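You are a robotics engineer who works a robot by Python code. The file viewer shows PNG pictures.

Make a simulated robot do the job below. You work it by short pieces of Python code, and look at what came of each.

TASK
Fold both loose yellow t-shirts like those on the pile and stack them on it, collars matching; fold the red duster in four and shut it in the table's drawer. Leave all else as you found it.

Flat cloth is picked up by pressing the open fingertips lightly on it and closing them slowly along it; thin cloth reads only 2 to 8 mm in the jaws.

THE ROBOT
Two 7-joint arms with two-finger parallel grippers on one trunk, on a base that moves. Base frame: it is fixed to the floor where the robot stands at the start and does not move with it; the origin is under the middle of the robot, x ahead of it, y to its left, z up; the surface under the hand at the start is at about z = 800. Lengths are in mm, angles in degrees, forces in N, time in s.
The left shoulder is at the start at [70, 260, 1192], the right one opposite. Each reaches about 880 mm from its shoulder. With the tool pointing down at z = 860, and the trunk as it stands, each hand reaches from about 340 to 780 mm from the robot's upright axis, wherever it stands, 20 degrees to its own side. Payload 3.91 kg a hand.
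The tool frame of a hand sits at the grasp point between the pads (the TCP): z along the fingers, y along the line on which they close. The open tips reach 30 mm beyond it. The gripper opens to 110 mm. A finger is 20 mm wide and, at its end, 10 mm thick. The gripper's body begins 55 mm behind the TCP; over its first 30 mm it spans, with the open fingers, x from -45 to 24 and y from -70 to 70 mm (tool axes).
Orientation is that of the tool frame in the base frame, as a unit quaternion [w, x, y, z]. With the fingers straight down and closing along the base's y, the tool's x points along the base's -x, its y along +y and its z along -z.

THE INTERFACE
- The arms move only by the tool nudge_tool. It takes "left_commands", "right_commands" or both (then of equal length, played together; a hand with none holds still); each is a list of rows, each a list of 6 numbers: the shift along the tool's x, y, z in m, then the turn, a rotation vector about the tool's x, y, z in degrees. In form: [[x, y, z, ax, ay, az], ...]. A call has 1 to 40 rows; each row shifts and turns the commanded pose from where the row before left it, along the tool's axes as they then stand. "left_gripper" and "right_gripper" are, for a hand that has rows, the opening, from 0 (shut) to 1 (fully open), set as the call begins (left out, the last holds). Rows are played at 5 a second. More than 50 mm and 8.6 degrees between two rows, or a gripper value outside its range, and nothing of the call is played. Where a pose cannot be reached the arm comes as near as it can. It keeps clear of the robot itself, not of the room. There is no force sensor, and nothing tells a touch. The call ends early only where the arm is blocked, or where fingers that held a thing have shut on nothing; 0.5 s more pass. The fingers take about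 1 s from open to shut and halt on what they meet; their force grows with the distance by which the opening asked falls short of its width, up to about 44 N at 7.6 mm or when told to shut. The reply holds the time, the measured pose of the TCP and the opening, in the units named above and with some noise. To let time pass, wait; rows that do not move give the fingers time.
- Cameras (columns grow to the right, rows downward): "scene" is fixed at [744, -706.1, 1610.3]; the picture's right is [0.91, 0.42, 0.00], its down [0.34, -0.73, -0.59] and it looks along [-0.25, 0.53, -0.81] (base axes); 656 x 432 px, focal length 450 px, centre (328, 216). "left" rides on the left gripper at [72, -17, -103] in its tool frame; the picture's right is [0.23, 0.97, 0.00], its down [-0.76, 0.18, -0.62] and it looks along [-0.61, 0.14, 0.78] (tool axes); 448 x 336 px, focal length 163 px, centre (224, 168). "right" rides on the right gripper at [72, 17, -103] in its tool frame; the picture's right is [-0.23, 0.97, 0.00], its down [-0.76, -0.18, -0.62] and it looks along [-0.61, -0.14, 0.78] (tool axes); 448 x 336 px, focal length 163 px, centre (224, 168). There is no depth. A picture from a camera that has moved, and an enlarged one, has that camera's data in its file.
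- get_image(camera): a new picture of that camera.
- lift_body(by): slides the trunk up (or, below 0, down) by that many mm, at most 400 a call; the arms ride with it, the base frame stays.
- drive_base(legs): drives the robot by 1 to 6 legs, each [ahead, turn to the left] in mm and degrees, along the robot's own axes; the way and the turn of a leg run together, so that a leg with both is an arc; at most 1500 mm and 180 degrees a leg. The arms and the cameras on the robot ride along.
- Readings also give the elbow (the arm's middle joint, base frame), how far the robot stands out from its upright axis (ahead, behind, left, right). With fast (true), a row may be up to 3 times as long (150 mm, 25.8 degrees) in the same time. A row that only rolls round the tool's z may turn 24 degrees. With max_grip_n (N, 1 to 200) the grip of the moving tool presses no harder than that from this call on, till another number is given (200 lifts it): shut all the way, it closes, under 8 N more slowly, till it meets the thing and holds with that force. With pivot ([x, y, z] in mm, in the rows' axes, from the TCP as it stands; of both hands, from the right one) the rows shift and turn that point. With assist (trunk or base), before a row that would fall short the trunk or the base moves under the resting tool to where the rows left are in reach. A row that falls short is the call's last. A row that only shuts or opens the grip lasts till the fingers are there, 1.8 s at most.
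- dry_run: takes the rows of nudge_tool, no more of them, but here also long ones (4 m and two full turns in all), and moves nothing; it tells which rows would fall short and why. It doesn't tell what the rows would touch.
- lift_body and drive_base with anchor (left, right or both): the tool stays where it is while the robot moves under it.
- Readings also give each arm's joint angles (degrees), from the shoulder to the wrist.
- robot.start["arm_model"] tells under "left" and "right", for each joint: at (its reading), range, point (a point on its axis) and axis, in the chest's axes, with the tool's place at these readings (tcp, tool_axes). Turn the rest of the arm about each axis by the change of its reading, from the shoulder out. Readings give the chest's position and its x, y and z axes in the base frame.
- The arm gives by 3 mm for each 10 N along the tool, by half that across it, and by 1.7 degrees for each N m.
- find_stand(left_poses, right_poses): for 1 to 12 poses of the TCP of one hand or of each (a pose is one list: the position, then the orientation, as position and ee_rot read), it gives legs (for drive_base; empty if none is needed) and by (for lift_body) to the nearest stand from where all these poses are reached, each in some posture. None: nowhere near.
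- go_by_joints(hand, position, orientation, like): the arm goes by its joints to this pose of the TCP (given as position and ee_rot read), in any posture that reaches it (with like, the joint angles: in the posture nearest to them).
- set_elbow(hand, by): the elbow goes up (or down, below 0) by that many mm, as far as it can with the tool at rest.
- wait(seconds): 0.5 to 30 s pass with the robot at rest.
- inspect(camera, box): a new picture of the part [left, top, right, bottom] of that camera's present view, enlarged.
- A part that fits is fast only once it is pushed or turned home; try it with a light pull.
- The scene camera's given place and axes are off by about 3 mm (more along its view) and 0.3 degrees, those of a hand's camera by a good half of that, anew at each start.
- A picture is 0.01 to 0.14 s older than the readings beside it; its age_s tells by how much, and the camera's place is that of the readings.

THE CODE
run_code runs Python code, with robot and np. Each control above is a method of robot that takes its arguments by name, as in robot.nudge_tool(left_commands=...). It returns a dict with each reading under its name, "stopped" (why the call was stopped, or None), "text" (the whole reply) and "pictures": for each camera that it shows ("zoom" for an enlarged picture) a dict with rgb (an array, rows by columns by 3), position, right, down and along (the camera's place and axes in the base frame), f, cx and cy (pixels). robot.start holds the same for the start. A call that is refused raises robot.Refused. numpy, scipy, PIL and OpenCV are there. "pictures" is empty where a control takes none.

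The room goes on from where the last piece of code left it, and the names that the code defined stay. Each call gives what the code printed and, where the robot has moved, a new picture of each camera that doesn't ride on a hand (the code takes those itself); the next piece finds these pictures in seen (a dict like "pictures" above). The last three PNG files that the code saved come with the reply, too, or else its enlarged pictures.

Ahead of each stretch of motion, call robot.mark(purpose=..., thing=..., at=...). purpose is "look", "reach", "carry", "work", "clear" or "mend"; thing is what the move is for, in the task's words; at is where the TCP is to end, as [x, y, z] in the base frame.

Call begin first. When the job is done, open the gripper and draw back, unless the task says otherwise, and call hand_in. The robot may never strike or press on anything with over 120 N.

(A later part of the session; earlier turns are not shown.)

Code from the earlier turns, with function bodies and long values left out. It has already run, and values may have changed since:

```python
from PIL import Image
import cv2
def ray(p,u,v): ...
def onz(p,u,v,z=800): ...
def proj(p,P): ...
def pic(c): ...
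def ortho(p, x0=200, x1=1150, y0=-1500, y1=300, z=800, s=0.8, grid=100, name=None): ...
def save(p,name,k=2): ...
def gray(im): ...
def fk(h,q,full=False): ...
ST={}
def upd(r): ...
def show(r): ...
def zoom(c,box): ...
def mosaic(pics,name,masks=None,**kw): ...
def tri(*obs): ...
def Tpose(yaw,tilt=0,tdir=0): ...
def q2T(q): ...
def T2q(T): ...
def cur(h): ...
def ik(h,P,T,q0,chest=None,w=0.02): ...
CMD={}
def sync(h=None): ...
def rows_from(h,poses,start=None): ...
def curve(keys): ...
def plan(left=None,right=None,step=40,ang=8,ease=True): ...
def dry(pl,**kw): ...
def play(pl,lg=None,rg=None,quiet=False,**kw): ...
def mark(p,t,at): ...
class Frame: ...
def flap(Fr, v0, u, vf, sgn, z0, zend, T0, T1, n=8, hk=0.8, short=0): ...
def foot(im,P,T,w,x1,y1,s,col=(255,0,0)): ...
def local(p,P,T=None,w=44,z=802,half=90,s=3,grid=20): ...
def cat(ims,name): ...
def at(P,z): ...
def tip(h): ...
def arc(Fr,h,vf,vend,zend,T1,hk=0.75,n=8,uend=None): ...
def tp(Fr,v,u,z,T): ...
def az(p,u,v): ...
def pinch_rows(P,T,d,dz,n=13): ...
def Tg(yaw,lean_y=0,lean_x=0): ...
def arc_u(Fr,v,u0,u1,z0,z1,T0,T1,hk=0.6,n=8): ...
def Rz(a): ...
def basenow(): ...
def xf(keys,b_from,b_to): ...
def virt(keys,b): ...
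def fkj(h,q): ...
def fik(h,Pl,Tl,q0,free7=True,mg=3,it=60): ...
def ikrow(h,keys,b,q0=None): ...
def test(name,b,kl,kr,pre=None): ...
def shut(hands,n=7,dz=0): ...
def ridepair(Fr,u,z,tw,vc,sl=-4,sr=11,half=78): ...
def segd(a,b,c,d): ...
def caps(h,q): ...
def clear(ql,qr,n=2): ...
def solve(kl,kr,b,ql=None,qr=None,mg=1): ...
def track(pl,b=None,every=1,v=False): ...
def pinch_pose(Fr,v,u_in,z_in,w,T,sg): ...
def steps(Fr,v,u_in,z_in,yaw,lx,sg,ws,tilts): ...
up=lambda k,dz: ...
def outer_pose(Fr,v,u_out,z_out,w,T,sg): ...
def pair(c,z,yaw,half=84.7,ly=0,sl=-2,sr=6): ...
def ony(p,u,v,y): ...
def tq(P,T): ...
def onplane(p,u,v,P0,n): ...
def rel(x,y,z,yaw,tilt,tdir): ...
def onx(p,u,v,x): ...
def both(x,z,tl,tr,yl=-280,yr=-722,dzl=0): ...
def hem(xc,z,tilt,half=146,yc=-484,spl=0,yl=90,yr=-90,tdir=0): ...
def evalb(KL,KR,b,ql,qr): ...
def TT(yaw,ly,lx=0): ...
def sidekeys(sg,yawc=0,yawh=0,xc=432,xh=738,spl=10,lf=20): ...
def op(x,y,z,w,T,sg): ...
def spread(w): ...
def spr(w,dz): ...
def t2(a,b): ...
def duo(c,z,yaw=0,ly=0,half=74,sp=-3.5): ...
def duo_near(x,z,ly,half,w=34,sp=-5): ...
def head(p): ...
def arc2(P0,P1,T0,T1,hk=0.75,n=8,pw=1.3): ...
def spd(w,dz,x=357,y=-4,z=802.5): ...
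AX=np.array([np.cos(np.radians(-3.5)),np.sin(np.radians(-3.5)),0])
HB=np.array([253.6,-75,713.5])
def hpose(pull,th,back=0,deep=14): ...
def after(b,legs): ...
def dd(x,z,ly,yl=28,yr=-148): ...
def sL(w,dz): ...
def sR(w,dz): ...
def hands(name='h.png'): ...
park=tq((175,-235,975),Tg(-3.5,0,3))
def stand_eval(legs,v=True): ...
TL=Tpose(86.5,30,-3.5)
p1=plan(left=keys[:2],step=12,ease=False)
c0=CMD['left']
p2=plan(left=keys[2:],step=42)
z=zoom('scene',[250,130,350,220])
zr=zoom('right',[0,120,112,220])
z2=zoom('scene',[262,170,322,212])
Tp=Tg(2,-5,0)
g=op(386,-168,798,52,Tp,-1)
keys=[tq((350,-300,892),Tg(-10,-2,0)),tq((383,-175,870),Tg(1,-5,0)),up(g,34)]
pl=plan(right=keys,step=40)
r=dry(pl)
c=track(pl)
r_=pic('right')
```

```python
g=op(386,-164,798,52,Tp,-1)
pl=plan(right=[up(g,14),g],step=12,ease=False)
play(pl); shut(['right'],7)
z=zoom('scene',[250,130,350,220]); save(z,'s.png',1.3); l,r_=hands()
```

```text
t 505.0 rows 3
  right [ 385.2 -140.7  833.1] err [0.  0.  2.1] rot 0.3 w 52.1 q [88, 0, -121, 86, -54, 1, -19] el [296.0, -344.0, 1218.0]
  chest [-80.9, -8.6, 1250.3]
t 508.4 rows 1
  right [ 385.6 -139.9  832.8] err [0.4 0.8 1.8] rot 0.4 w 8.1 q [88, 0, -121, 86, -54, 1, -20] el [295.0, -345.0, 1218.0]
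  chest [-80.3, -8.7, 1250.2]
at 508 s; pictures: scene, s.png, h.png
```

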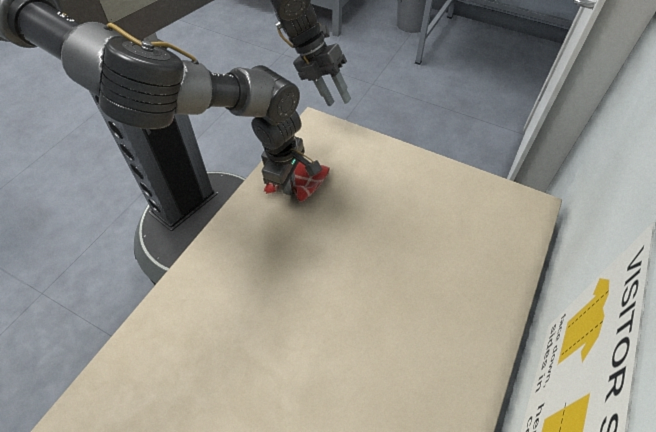

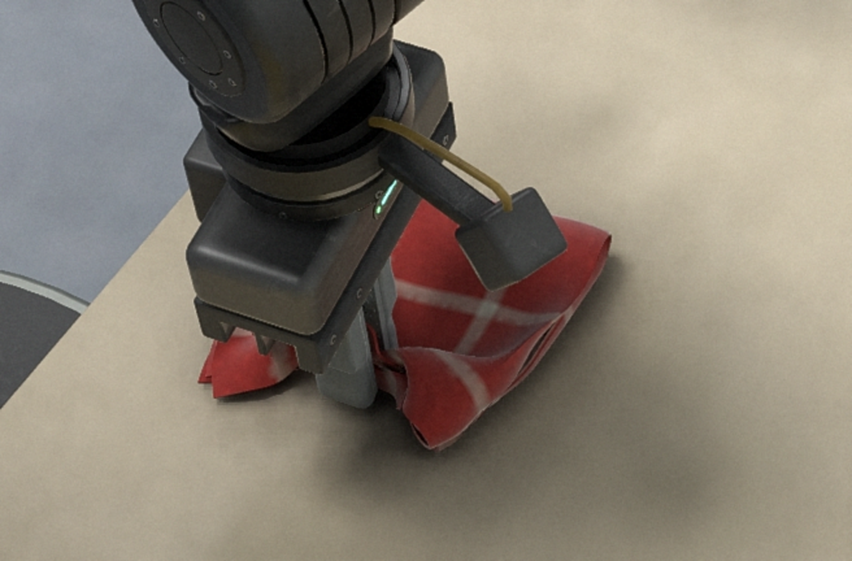

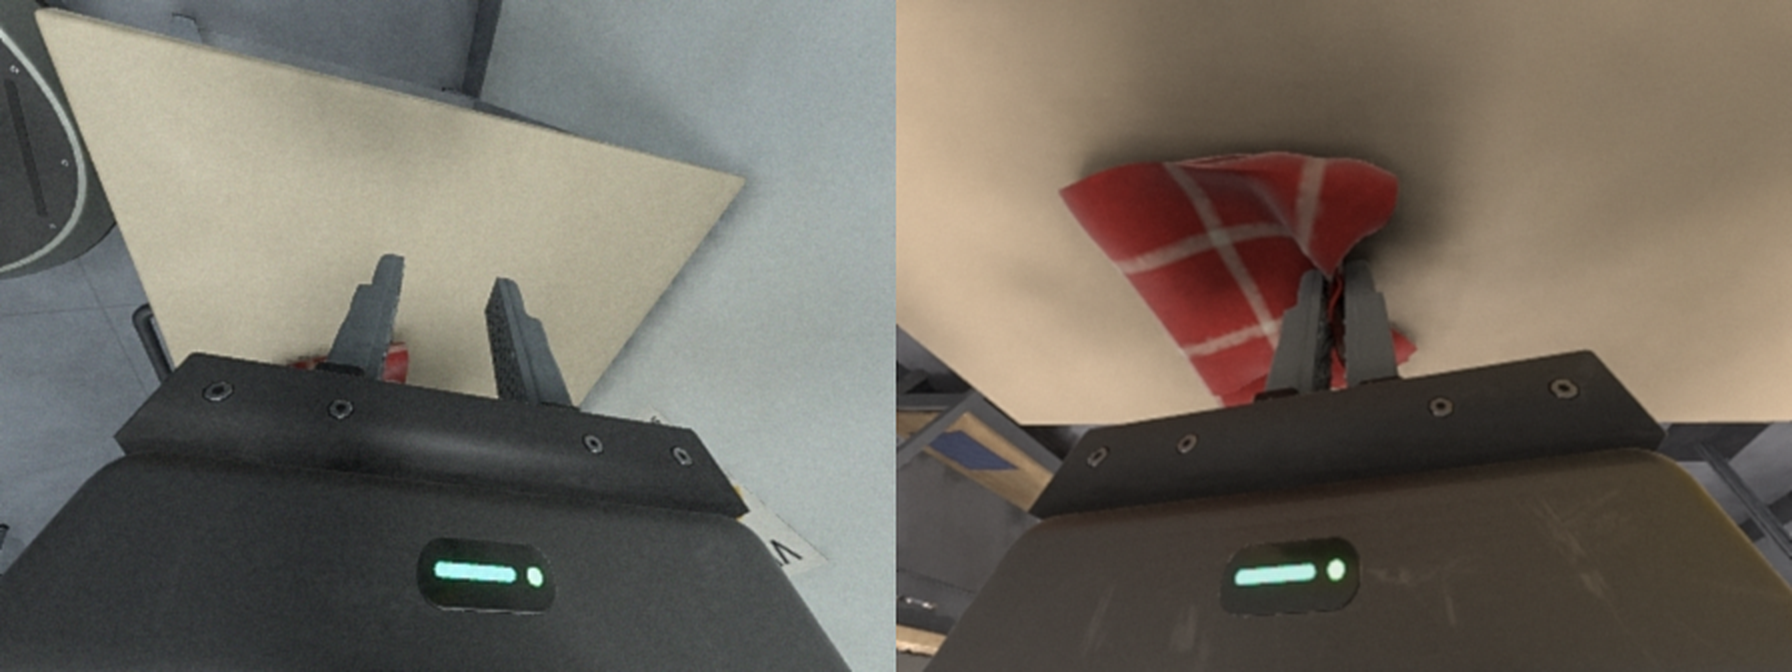

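```python
bD=after(basenow(),[[-265,0]])
parkv=virt([park],bD)[0]; print(parkv[0])
mark('carry','red duster',parkv[0])
c=CMD['right']
pl={'right':[c,c,up(c,8),up(c,22),(c[0]+[0,2,40],c[1])]}
play(pl,rg=0,max_grip_n=18)
z=zoom('scene',[250,130,350,220]); save(z,'s.png',1.3); l,r_=hands()
```

```text
[ 430.1341682  -300.70257714 1004.95888604]
t 509.8 rows 5
  right [ 385.2 -139.1  871.3] err [ 0.  -0.4  0.3] rot 0.1 w 4.3 q [92, 1, -118, 90, -57, 3, -17] el [296.0, -350.0, 1246.0]
  chest [-79.9, -8.7, 1250.2]
at 510 s; pictures: scene, s.png, h.png
```

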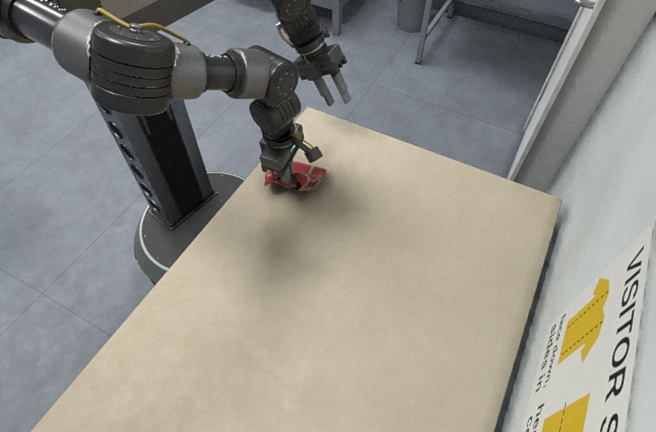

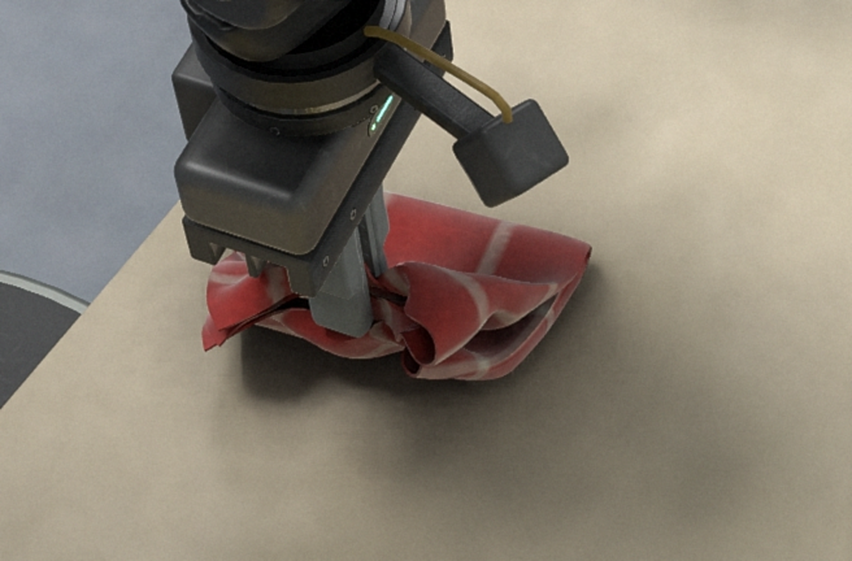

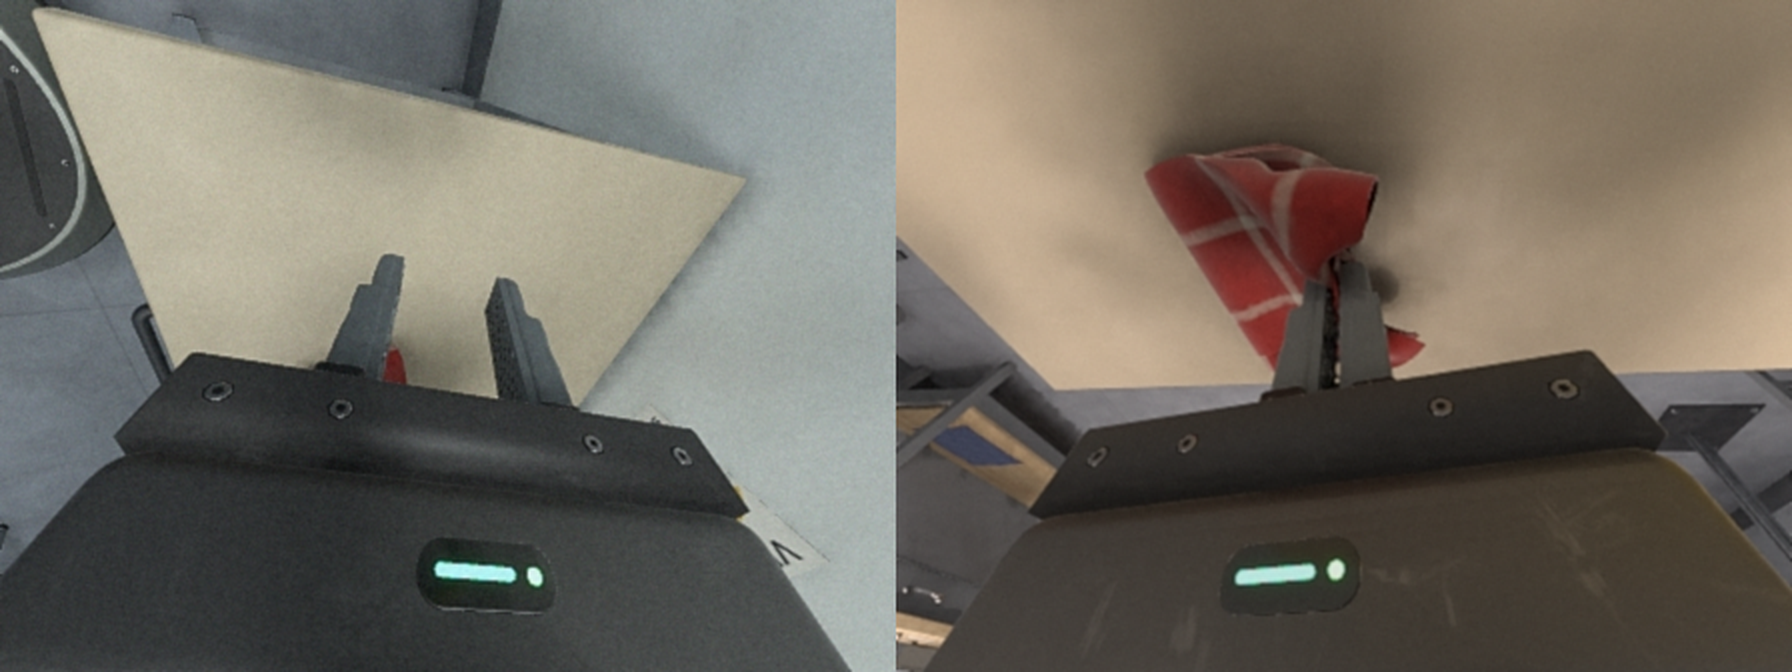

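```python
c=CMD['right']
keys=[(c[0]+[3,2,45],c[1]),tq((400,-165,945),Tg(0,-3,1)),tq((418,-240,972),Tg(-2,-1,2)),parkv]
pl=plan(right=keys,step=26); r=dry(pl); cl=track(pl)
if 'short' not in r['text'] and cl>15: play(pl)
s=pic('scene'); u=proj(s,tip('right')-[0,0,45]); print(u)
z=zoom('scene',[u[0]-55,u[1]-50,u[0]+55,u[1]+50]); save(z,'s.png',1.3); l,r_=hands()
```

```text
dry 11 rows: every row is in reach
clearance [106, 102, 103, 114, 131, 153, 173, 194, 217, 240, 252]
t 512.8 rows 11
  right [ 431.3 -300.2 1004.6] err [ 1.2  0.5 -0.4] rot 0.2 w 4.3 q [108, 17, -119, 92, -64, 14, -26] el [249.0, -446.0, 1353.0]
  chest [-79.6, -8.5, 1252.5]
[267.36108307 214.33899658]
at 513 s; pictures: scene, s.png, h.png
```

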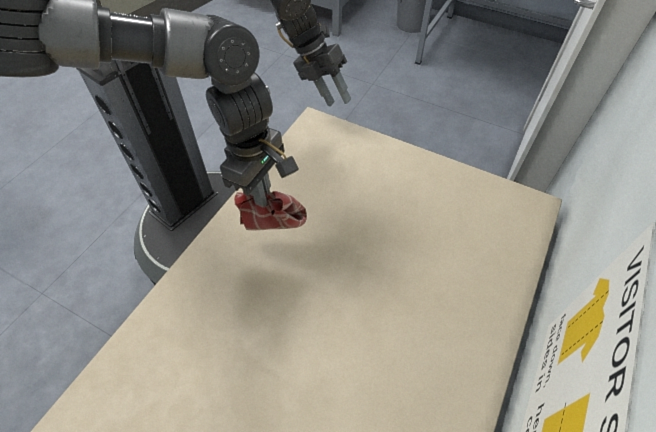

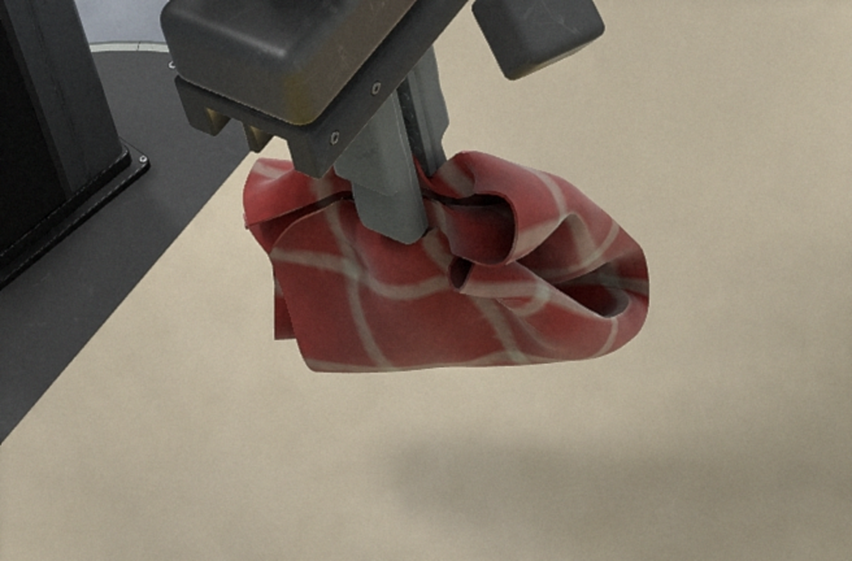

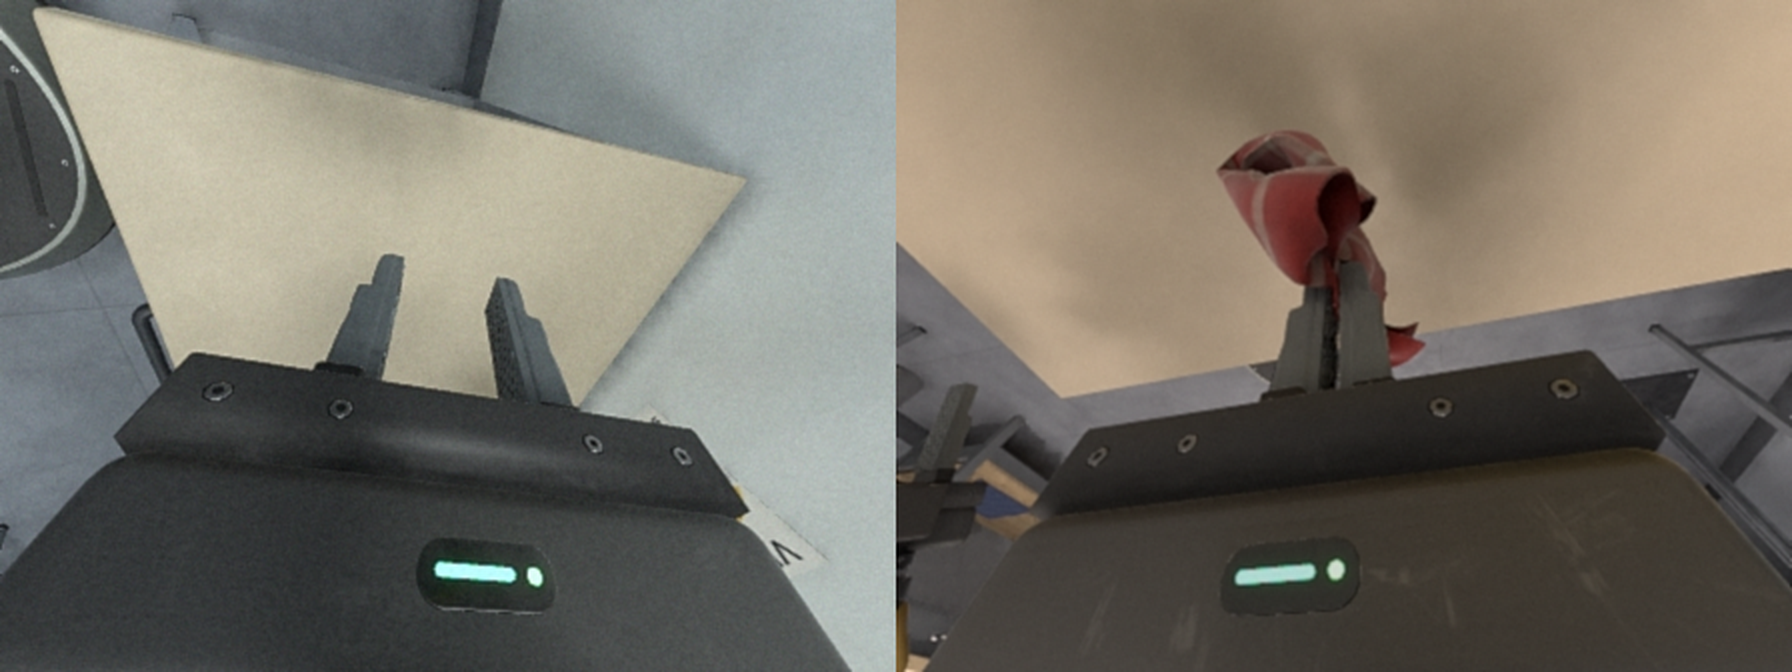

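```python
s=pic('scene')
a=ortho(s,x0=-1100,x1=400,y0=-700,y1=800,z=0,s=0.45,grid=200)
b=ortho(pic('right'),x0=-1100,x1=400,y0=-700,y1=800,z=0,s=0.45,grid=200)
c=ortho(pic('left'),x0=-1100,x1=400,y0=-700,y1=800,z=0,s=0.45,grid=200)
for im in (a,b,c): cv2.circle(im,(int((800-57)*.45),int((400+337)*.45)),int(320*.45),(255,255,0),1)
Image.fromarray(np.hstack([a,b,c])).save('o.png')
print({k:v for k,v in ST.items() if 'stand' in k or 'robot' in k or 'out' in k})
```

```text
{'robot x, y, heading': [-79.6, -8.3, -14.2]}
at 513 s; pictures: none, as the robot has not moved
```

View /tmp/o.png

```text
The path /tmp/o.png does not exist. Please provide a valid path.
```

```python
import os; print(os.getcwd())
Image.fromarray(np.hstack([a,b,c])).resize((1620,540)).save('floor.png')
```

```text
/workdir/runs/start0
at 513 s; pictures: floor.png
```

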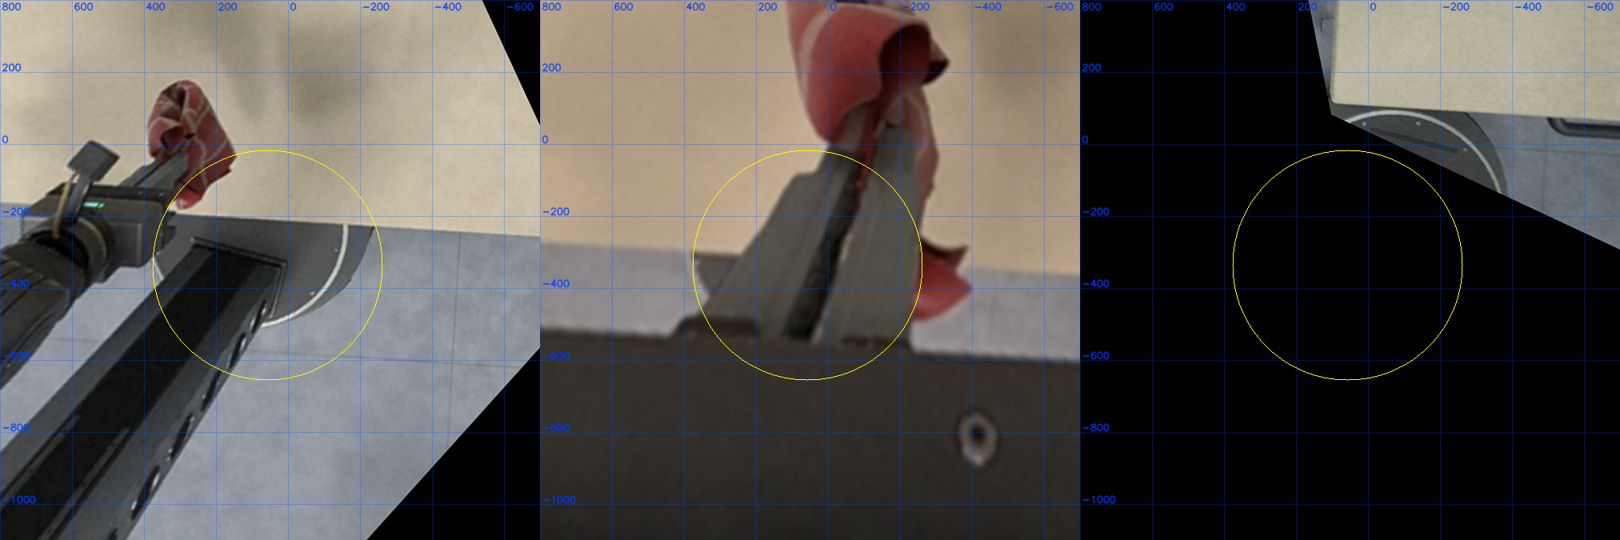

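```python
mark('carry','red duster',park[0])
r=upd(robot.drive_base(legs=[[-265,0]])); print(r['stopped']); sync()
print(basenow(),tip('left'),tip('right'),ST['right_grip_width'])
l,r_=hands()
for p in (l,r_): print(proj(p,np.array([[255.5,-44,713],[247.4,-176,715]])))
```

```text
None
[-332.4          55.7        1252.4         -14.28775854] [161.59601142 146.36785262 903.57994013] [ 179.33736262 -234.80462823  973.13463597] 4.3
[[207.25695763 159.50262039]
 [200.59689684 193.06647566]]
[[130.52908558  77.93753759]
 [187.74682744  61.46421758]]
at 516 s; pictures: scene, h.png
```

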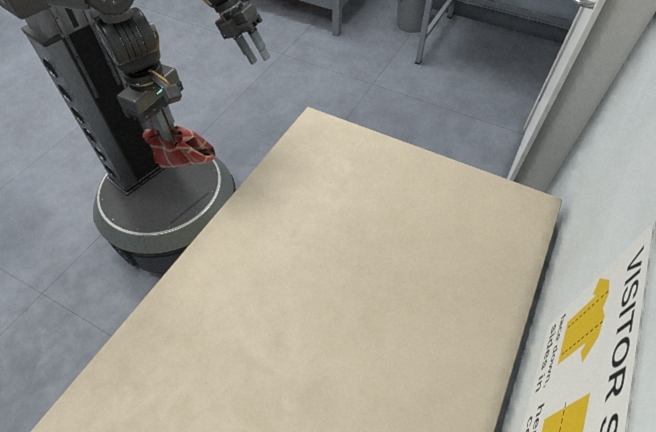

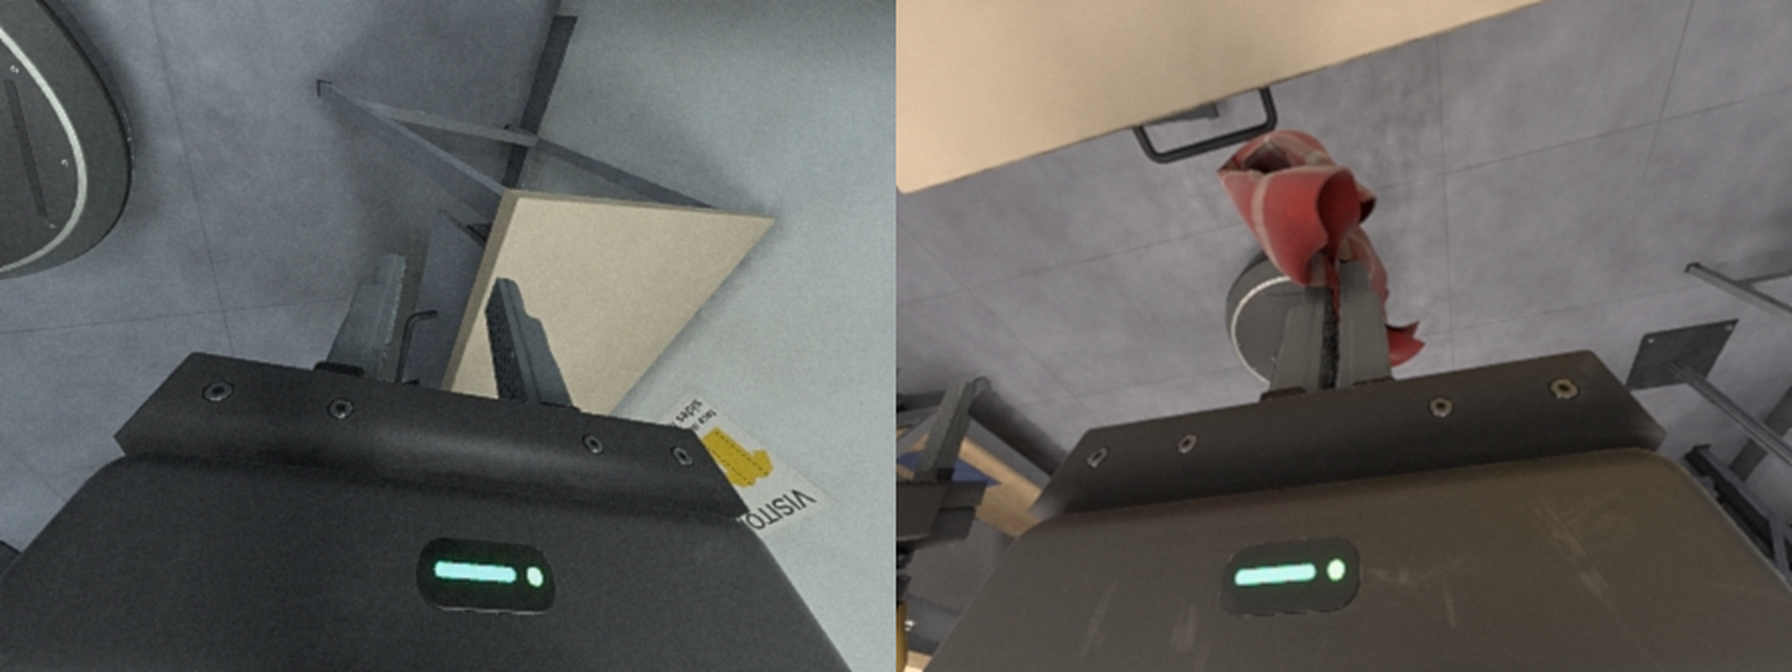

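```python
print(HB,AX)
keys=[tq((168,40,865),Tpose(86.5,36,-3.5)),tq((185,-55,795),Tpose(86.5,45,-3.5)),hpose(0,48,60)]
pl=plan(left=keys,step=40); r=dry(pl); cl=track(pl)
if 'short' not in r['text'] and cl>15:
    mark('reach',"the table's drawer",hpose(0,48)[0]); play(pl,lg=32,max_grip_n=200)
print(ST['right_grip_width'])
l,r_=hands()
zl=zoom('left',[140,70,300,190]); save(zl,'zl.png',2)
```

```text
[253.6 -75.  713.5] [ 0.9981348  -0.06104854  0.        ]
dry 9 rows: every row is in reach
clearance [236, 203, 174, 148, 126, 111, 105, 101, 102]
t 518.1 rows 9
  left [195.3 -71.1 765.7] err [-1.9  0.5  1.3] rot 0.2 w 32.1 q [71, -15, -131, 71, -65, -54, 109] el [91.0, 94.0, 1116.0]
  chest [-335.2, 56.5, 1253.0]
4.3
at 518 s; pictures: scene, h.png, zl.png
```

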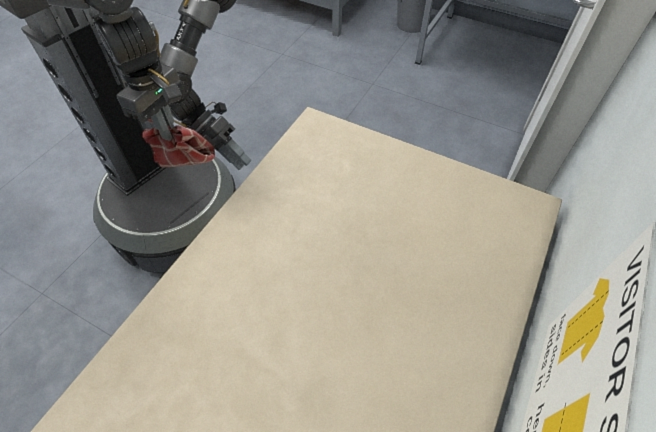

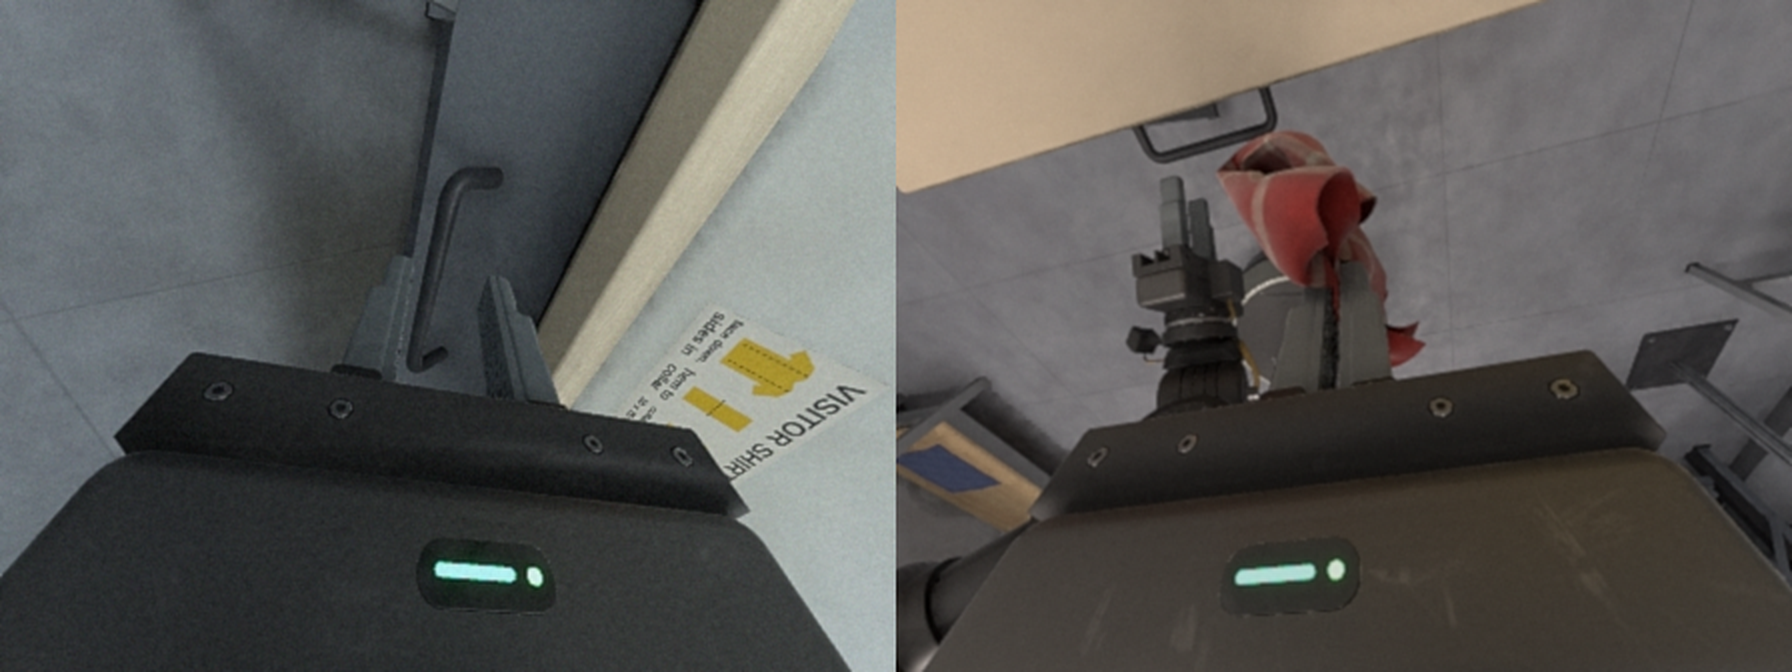

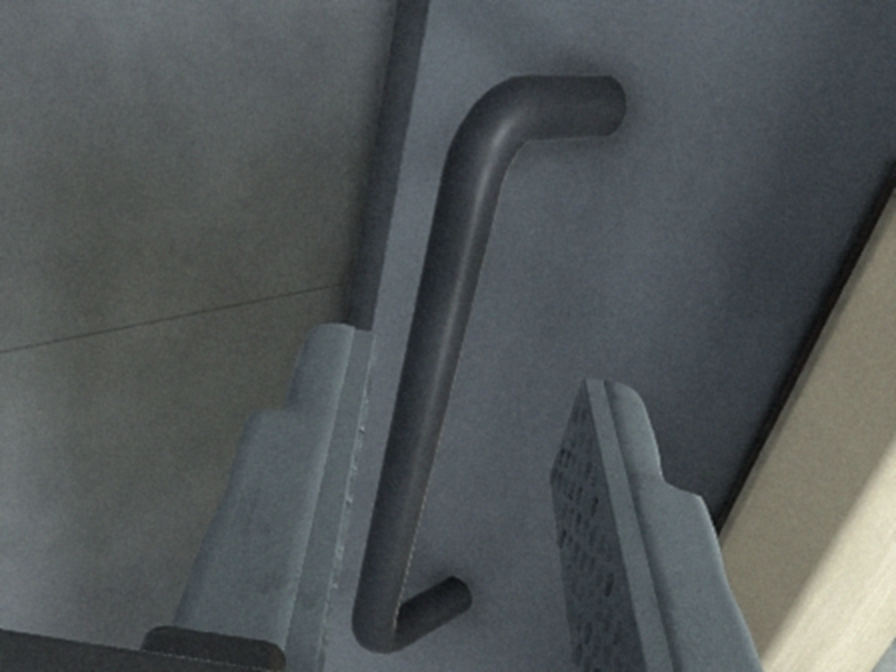

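```python
sync()
zr=zoom('right',[105,30,205,105]); save(zr,'zr.png',2)
def plane(p,u1,u2):
    d=[np.array(p['along'])+(u[0]-p['cx'])/p['f']*np.array(p['right'])+(u[1]-p['cy'])/p['f']*np.array(p['down']) for u in (u1,u2)]
    n=np.cross(*d); n/=np.linalg.norm(n); return n,n@np.array(p['position'])
im=np.array(Image.fromarray(zl['rgb']).resize((896,672),Image.LANCZOS)); im2=np.array(Image.fromarray(zr['rgb']).resize((896,672),Image.LANCZOS))
for I,p in ((im,zl),(im2,zr)):
    for P in (HB,[255.5,-44,713],[247.4,-176,715],[251.5,-110,714]):
        u=proj(p,np.array(P,float))*2; cv2.circle(I,(int(u[0]),int(u[1])),4,(255,255,0),-1)
Image.fromarray(np.hstack([im,im2])).save('h.png'); print(zl['rgb'].shape,zr['rgb'].shape)
```

```text
(336, 448, 3) (336, 448, 3)
at 518 s; pictures: zr.png, h.png
```

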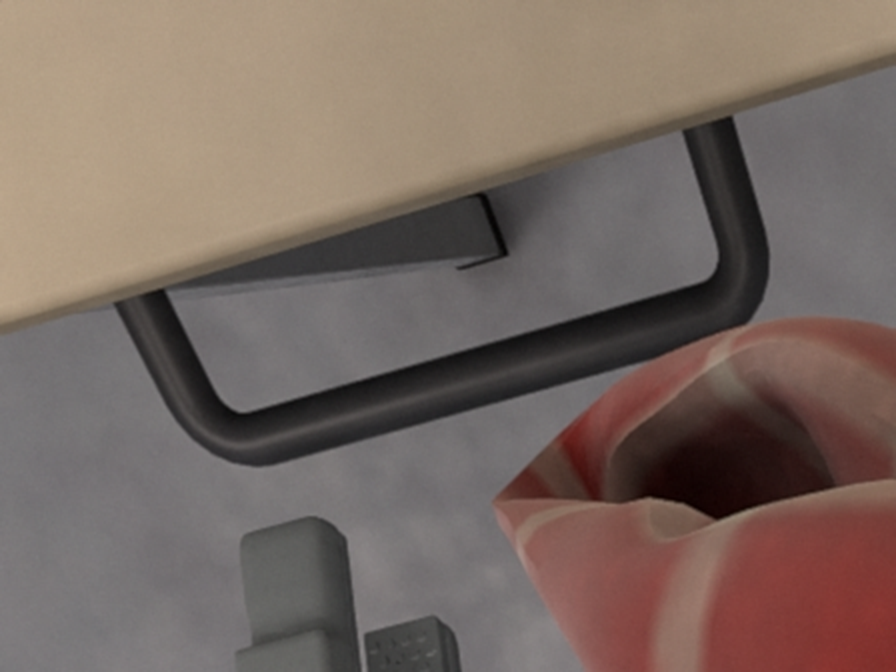

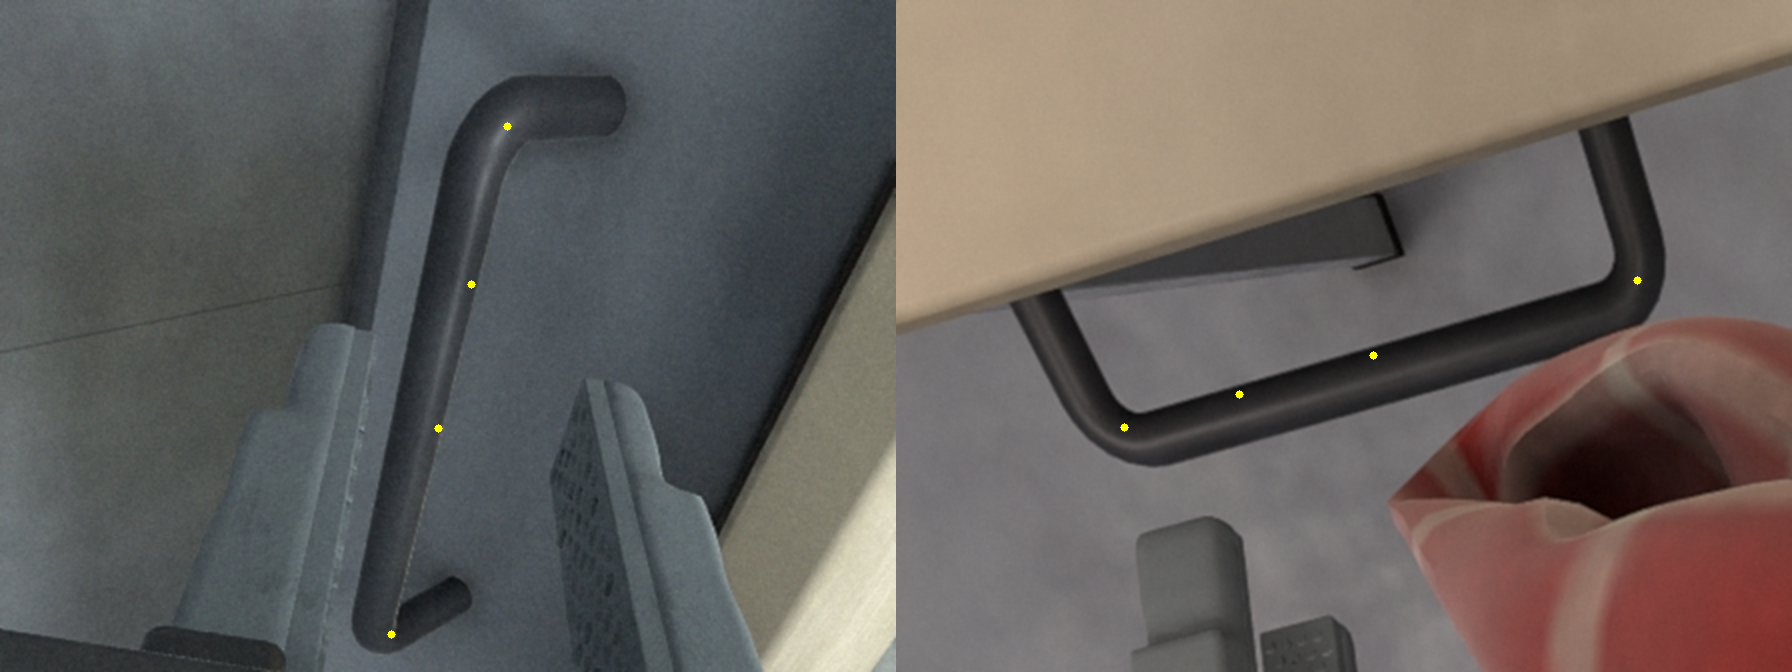

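```python
n1,d1=plane(zl,np.array([464,220])/2,np.array([384,580])/2)
n2,d2=plane(zr,np.array([300,429])/2,np.array([660,322])/2)
for y in (-50,-75,-110,-170):
    A=np.array([[n1[0],n1[2]],[n2[0],n2[2]]]); print(y,np.linalg.solve(A,[d1-n1[1]*y,d2-n2[1]*y]))
print(onz(zl,np.array([608,106])/2,713), onz(zl,np.array([458,595])/2,713))
```

```text
-50 [250.8990907  711.06248681]
-75 [249.56900521 711.03575191]
-110 [247.70688551 710.99832305]
-170 [244.51468033 710.93415929]
Traceback (most recent call last):
  File "code206", line 5, in <module>
    print(onz(zl,np.array([608,106])/2,713), onz(zl,np.array([458,595])/2,713))
          ~~~^^^^^^^^^^^^^^^^^^^^^^^^^^^^^^
  File "code2", line 8, in onz
    d=ray(p,u,v); o=np.array(p['position']); return o+d*(z-o[2])/d[2]
  File "code2", line 5, in ray
    d=np.array(p['along'])+(u-p['cx'])/p['f']*np.array(p['right'])+(v-p['cy'])/p['f']*np.array(p['down'])
                           ~~~~~~~~~~~~~~~~~~^~~~~~~~~~~~~~~~~~~~~
ValueError: operands could not be broadcast together with shapes (2,) (3,)
at 518 s; pictures: none, as the robot has not moved
```

```python
print(onz(zl,304,53,711), onz(zl,229,297.5,711))
HB=np.array([249.6,-76,711.0])
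pl=plan(left=[hpose(0,48,30),hpose(0,48,0)],step=16); r=dry(pl); cl=track(pl)
if 'short' not in r['text'] and cl>15:
    play(pl); play({'left':[CMD['left']]},lg=0,max_grip_n=200)
l,r_=hands()
```

```text
[291.2250641  -43.75379075 711.        ] [ 280.99127717 -184.21241743  711.        ]
dry 5 rows: every row is in reach
clearance [99, 102, 106, 111, 113]
t 519.6 rows 5
  left [238.3 -74.7 721.4] err [ 0.6  0.6 -0.3] rot 0.2 w 32.1 q [64, -11, -127, 58, -45, -54, 82] el [86.0, 120.0, 1075.0]
  chest [-335.0, 56.3, 1251.5]
t 520.3 rows 1
  left [238.4 -74.7 721.9] err [0.7 0.6 0.2] rot 0.1 w 11.6 q [64, -11, -127, 58, -45, -54, 82] el [86.0, 121.0, 1075.0]
  chest [-335.4, 56.3, 1251.5]
at 520 s; pictures: scene, h.png
```

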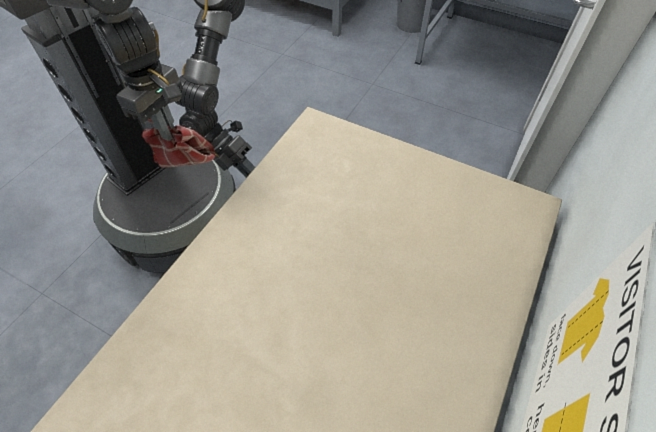

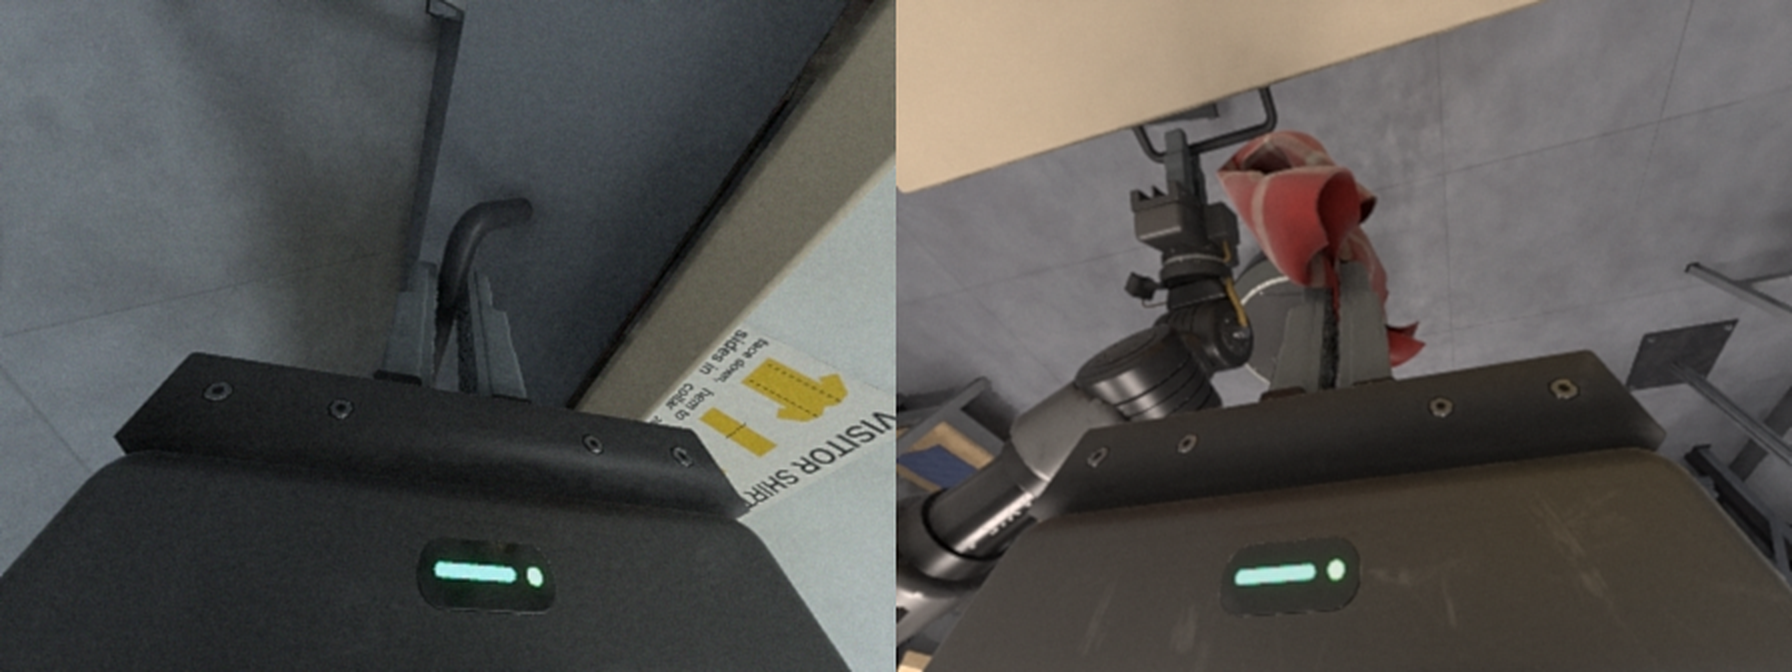

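```python
def thof(p): return np.interp(p,[0,60,120,180,230,270],[48,47,42,35,28,22])
def pullpl(ps): return {'left':[hpose(p,thof(p)) for p in ps]}
p1=[4,10,18,28,40]; p2=[55,75,97,119,141,161,176,185]
r=dry(pullpl(p1+p2)); cl=track(pullpl(p1+p2))
mark('work',"the table's drawer: pull open",hpose(185,thof(185))[0])
if 'short' not in r['text'] and cl>15:
    r=play(pullpl(p1))
    e=np.linalg.norm(cur('left')[0]-CMD['left'][0])
    if not r['stopped'] and e<7 and ST['left_grip_width']>8: play(pullpl(p2))
l,r_=hands()
```

```text
dry 13 rows: every row is in reach
clearance [120, 121, 122, 124, 127, 131, 134, 138, 143, 146, 150, 155, 159]
t 521.8 rows 5
  left [207.5 -72.8 722. ] err [9.6 0.  0.2] rot 0.8 w 11.6 q [62, -8, -121, 64, -48, -62, 82] el [85.0, 134.0, 1062.0]
  chest [-333.3, 55.8, 1252.4]
at 522 s; pictures: scene, h.png
```

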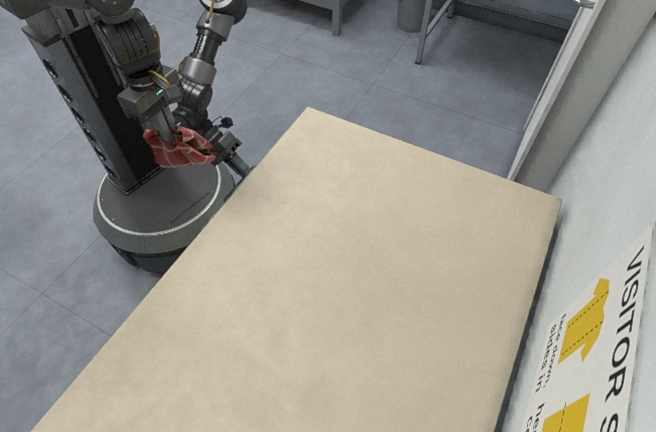

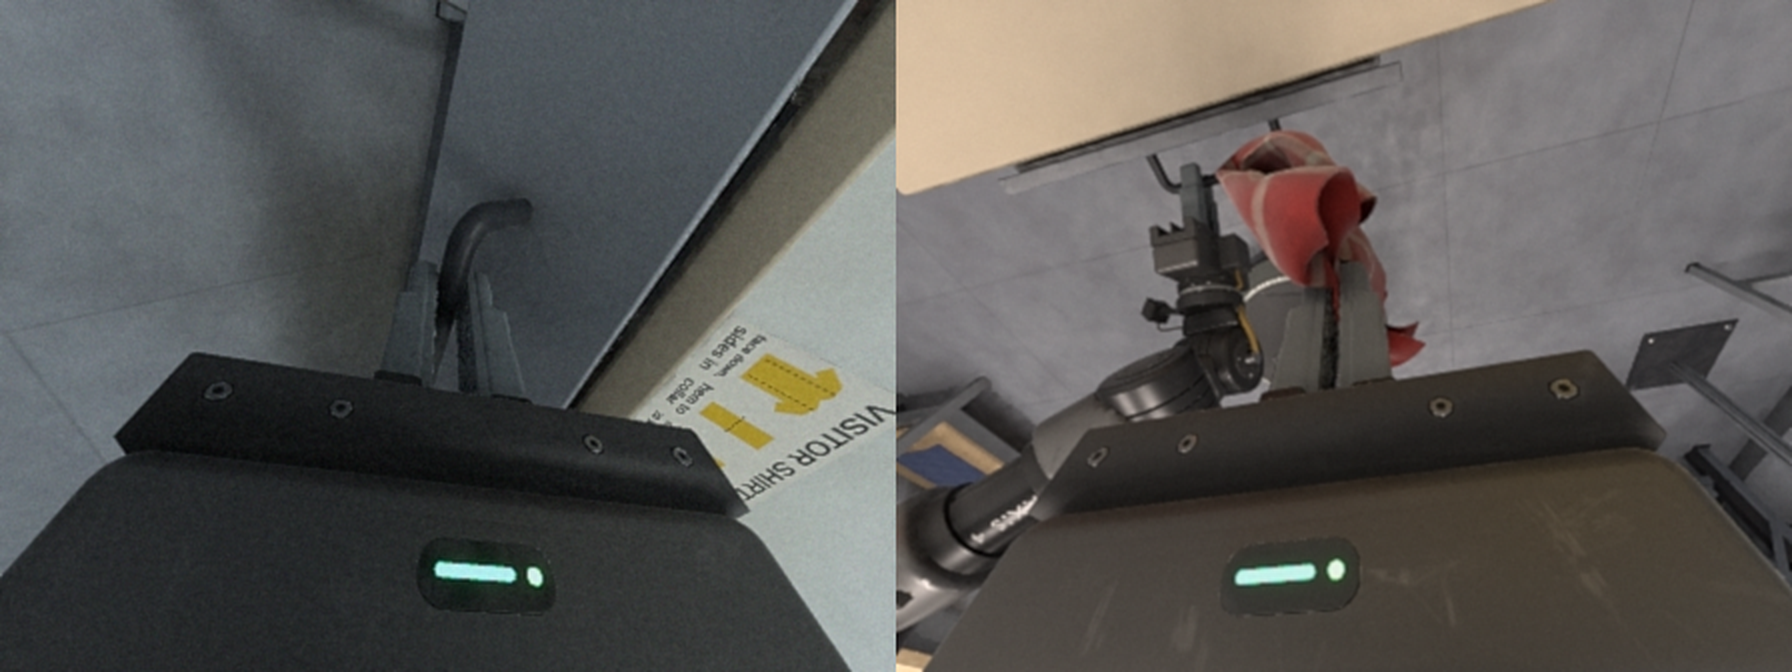

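```python
p2=[50,66,86,108,130,152,172,186,195]
r=dry(pullpl(p2))
if 'short' not in r['text']: r=play(pullpl(p2))
l,r_=hands()
s=pic('scene'); z=zoom('scene',[130,100,300,260]); save(z,'s.png',1.4)
```

```text
dry 9 rows: every row is in reach
t 524.0 rows 9
  left [ 54.4 -63.1 725.6] err [8.1 0.5 1.2] rot 1.3 w 11.6 q [36, -4, -80, 80, -83, -89, 82] el [2.0, 182.0, 952.0]
  chest [-333.2, 55.7, 1252.3]
at 524 s; pictures: scene, h.png, s.png
```

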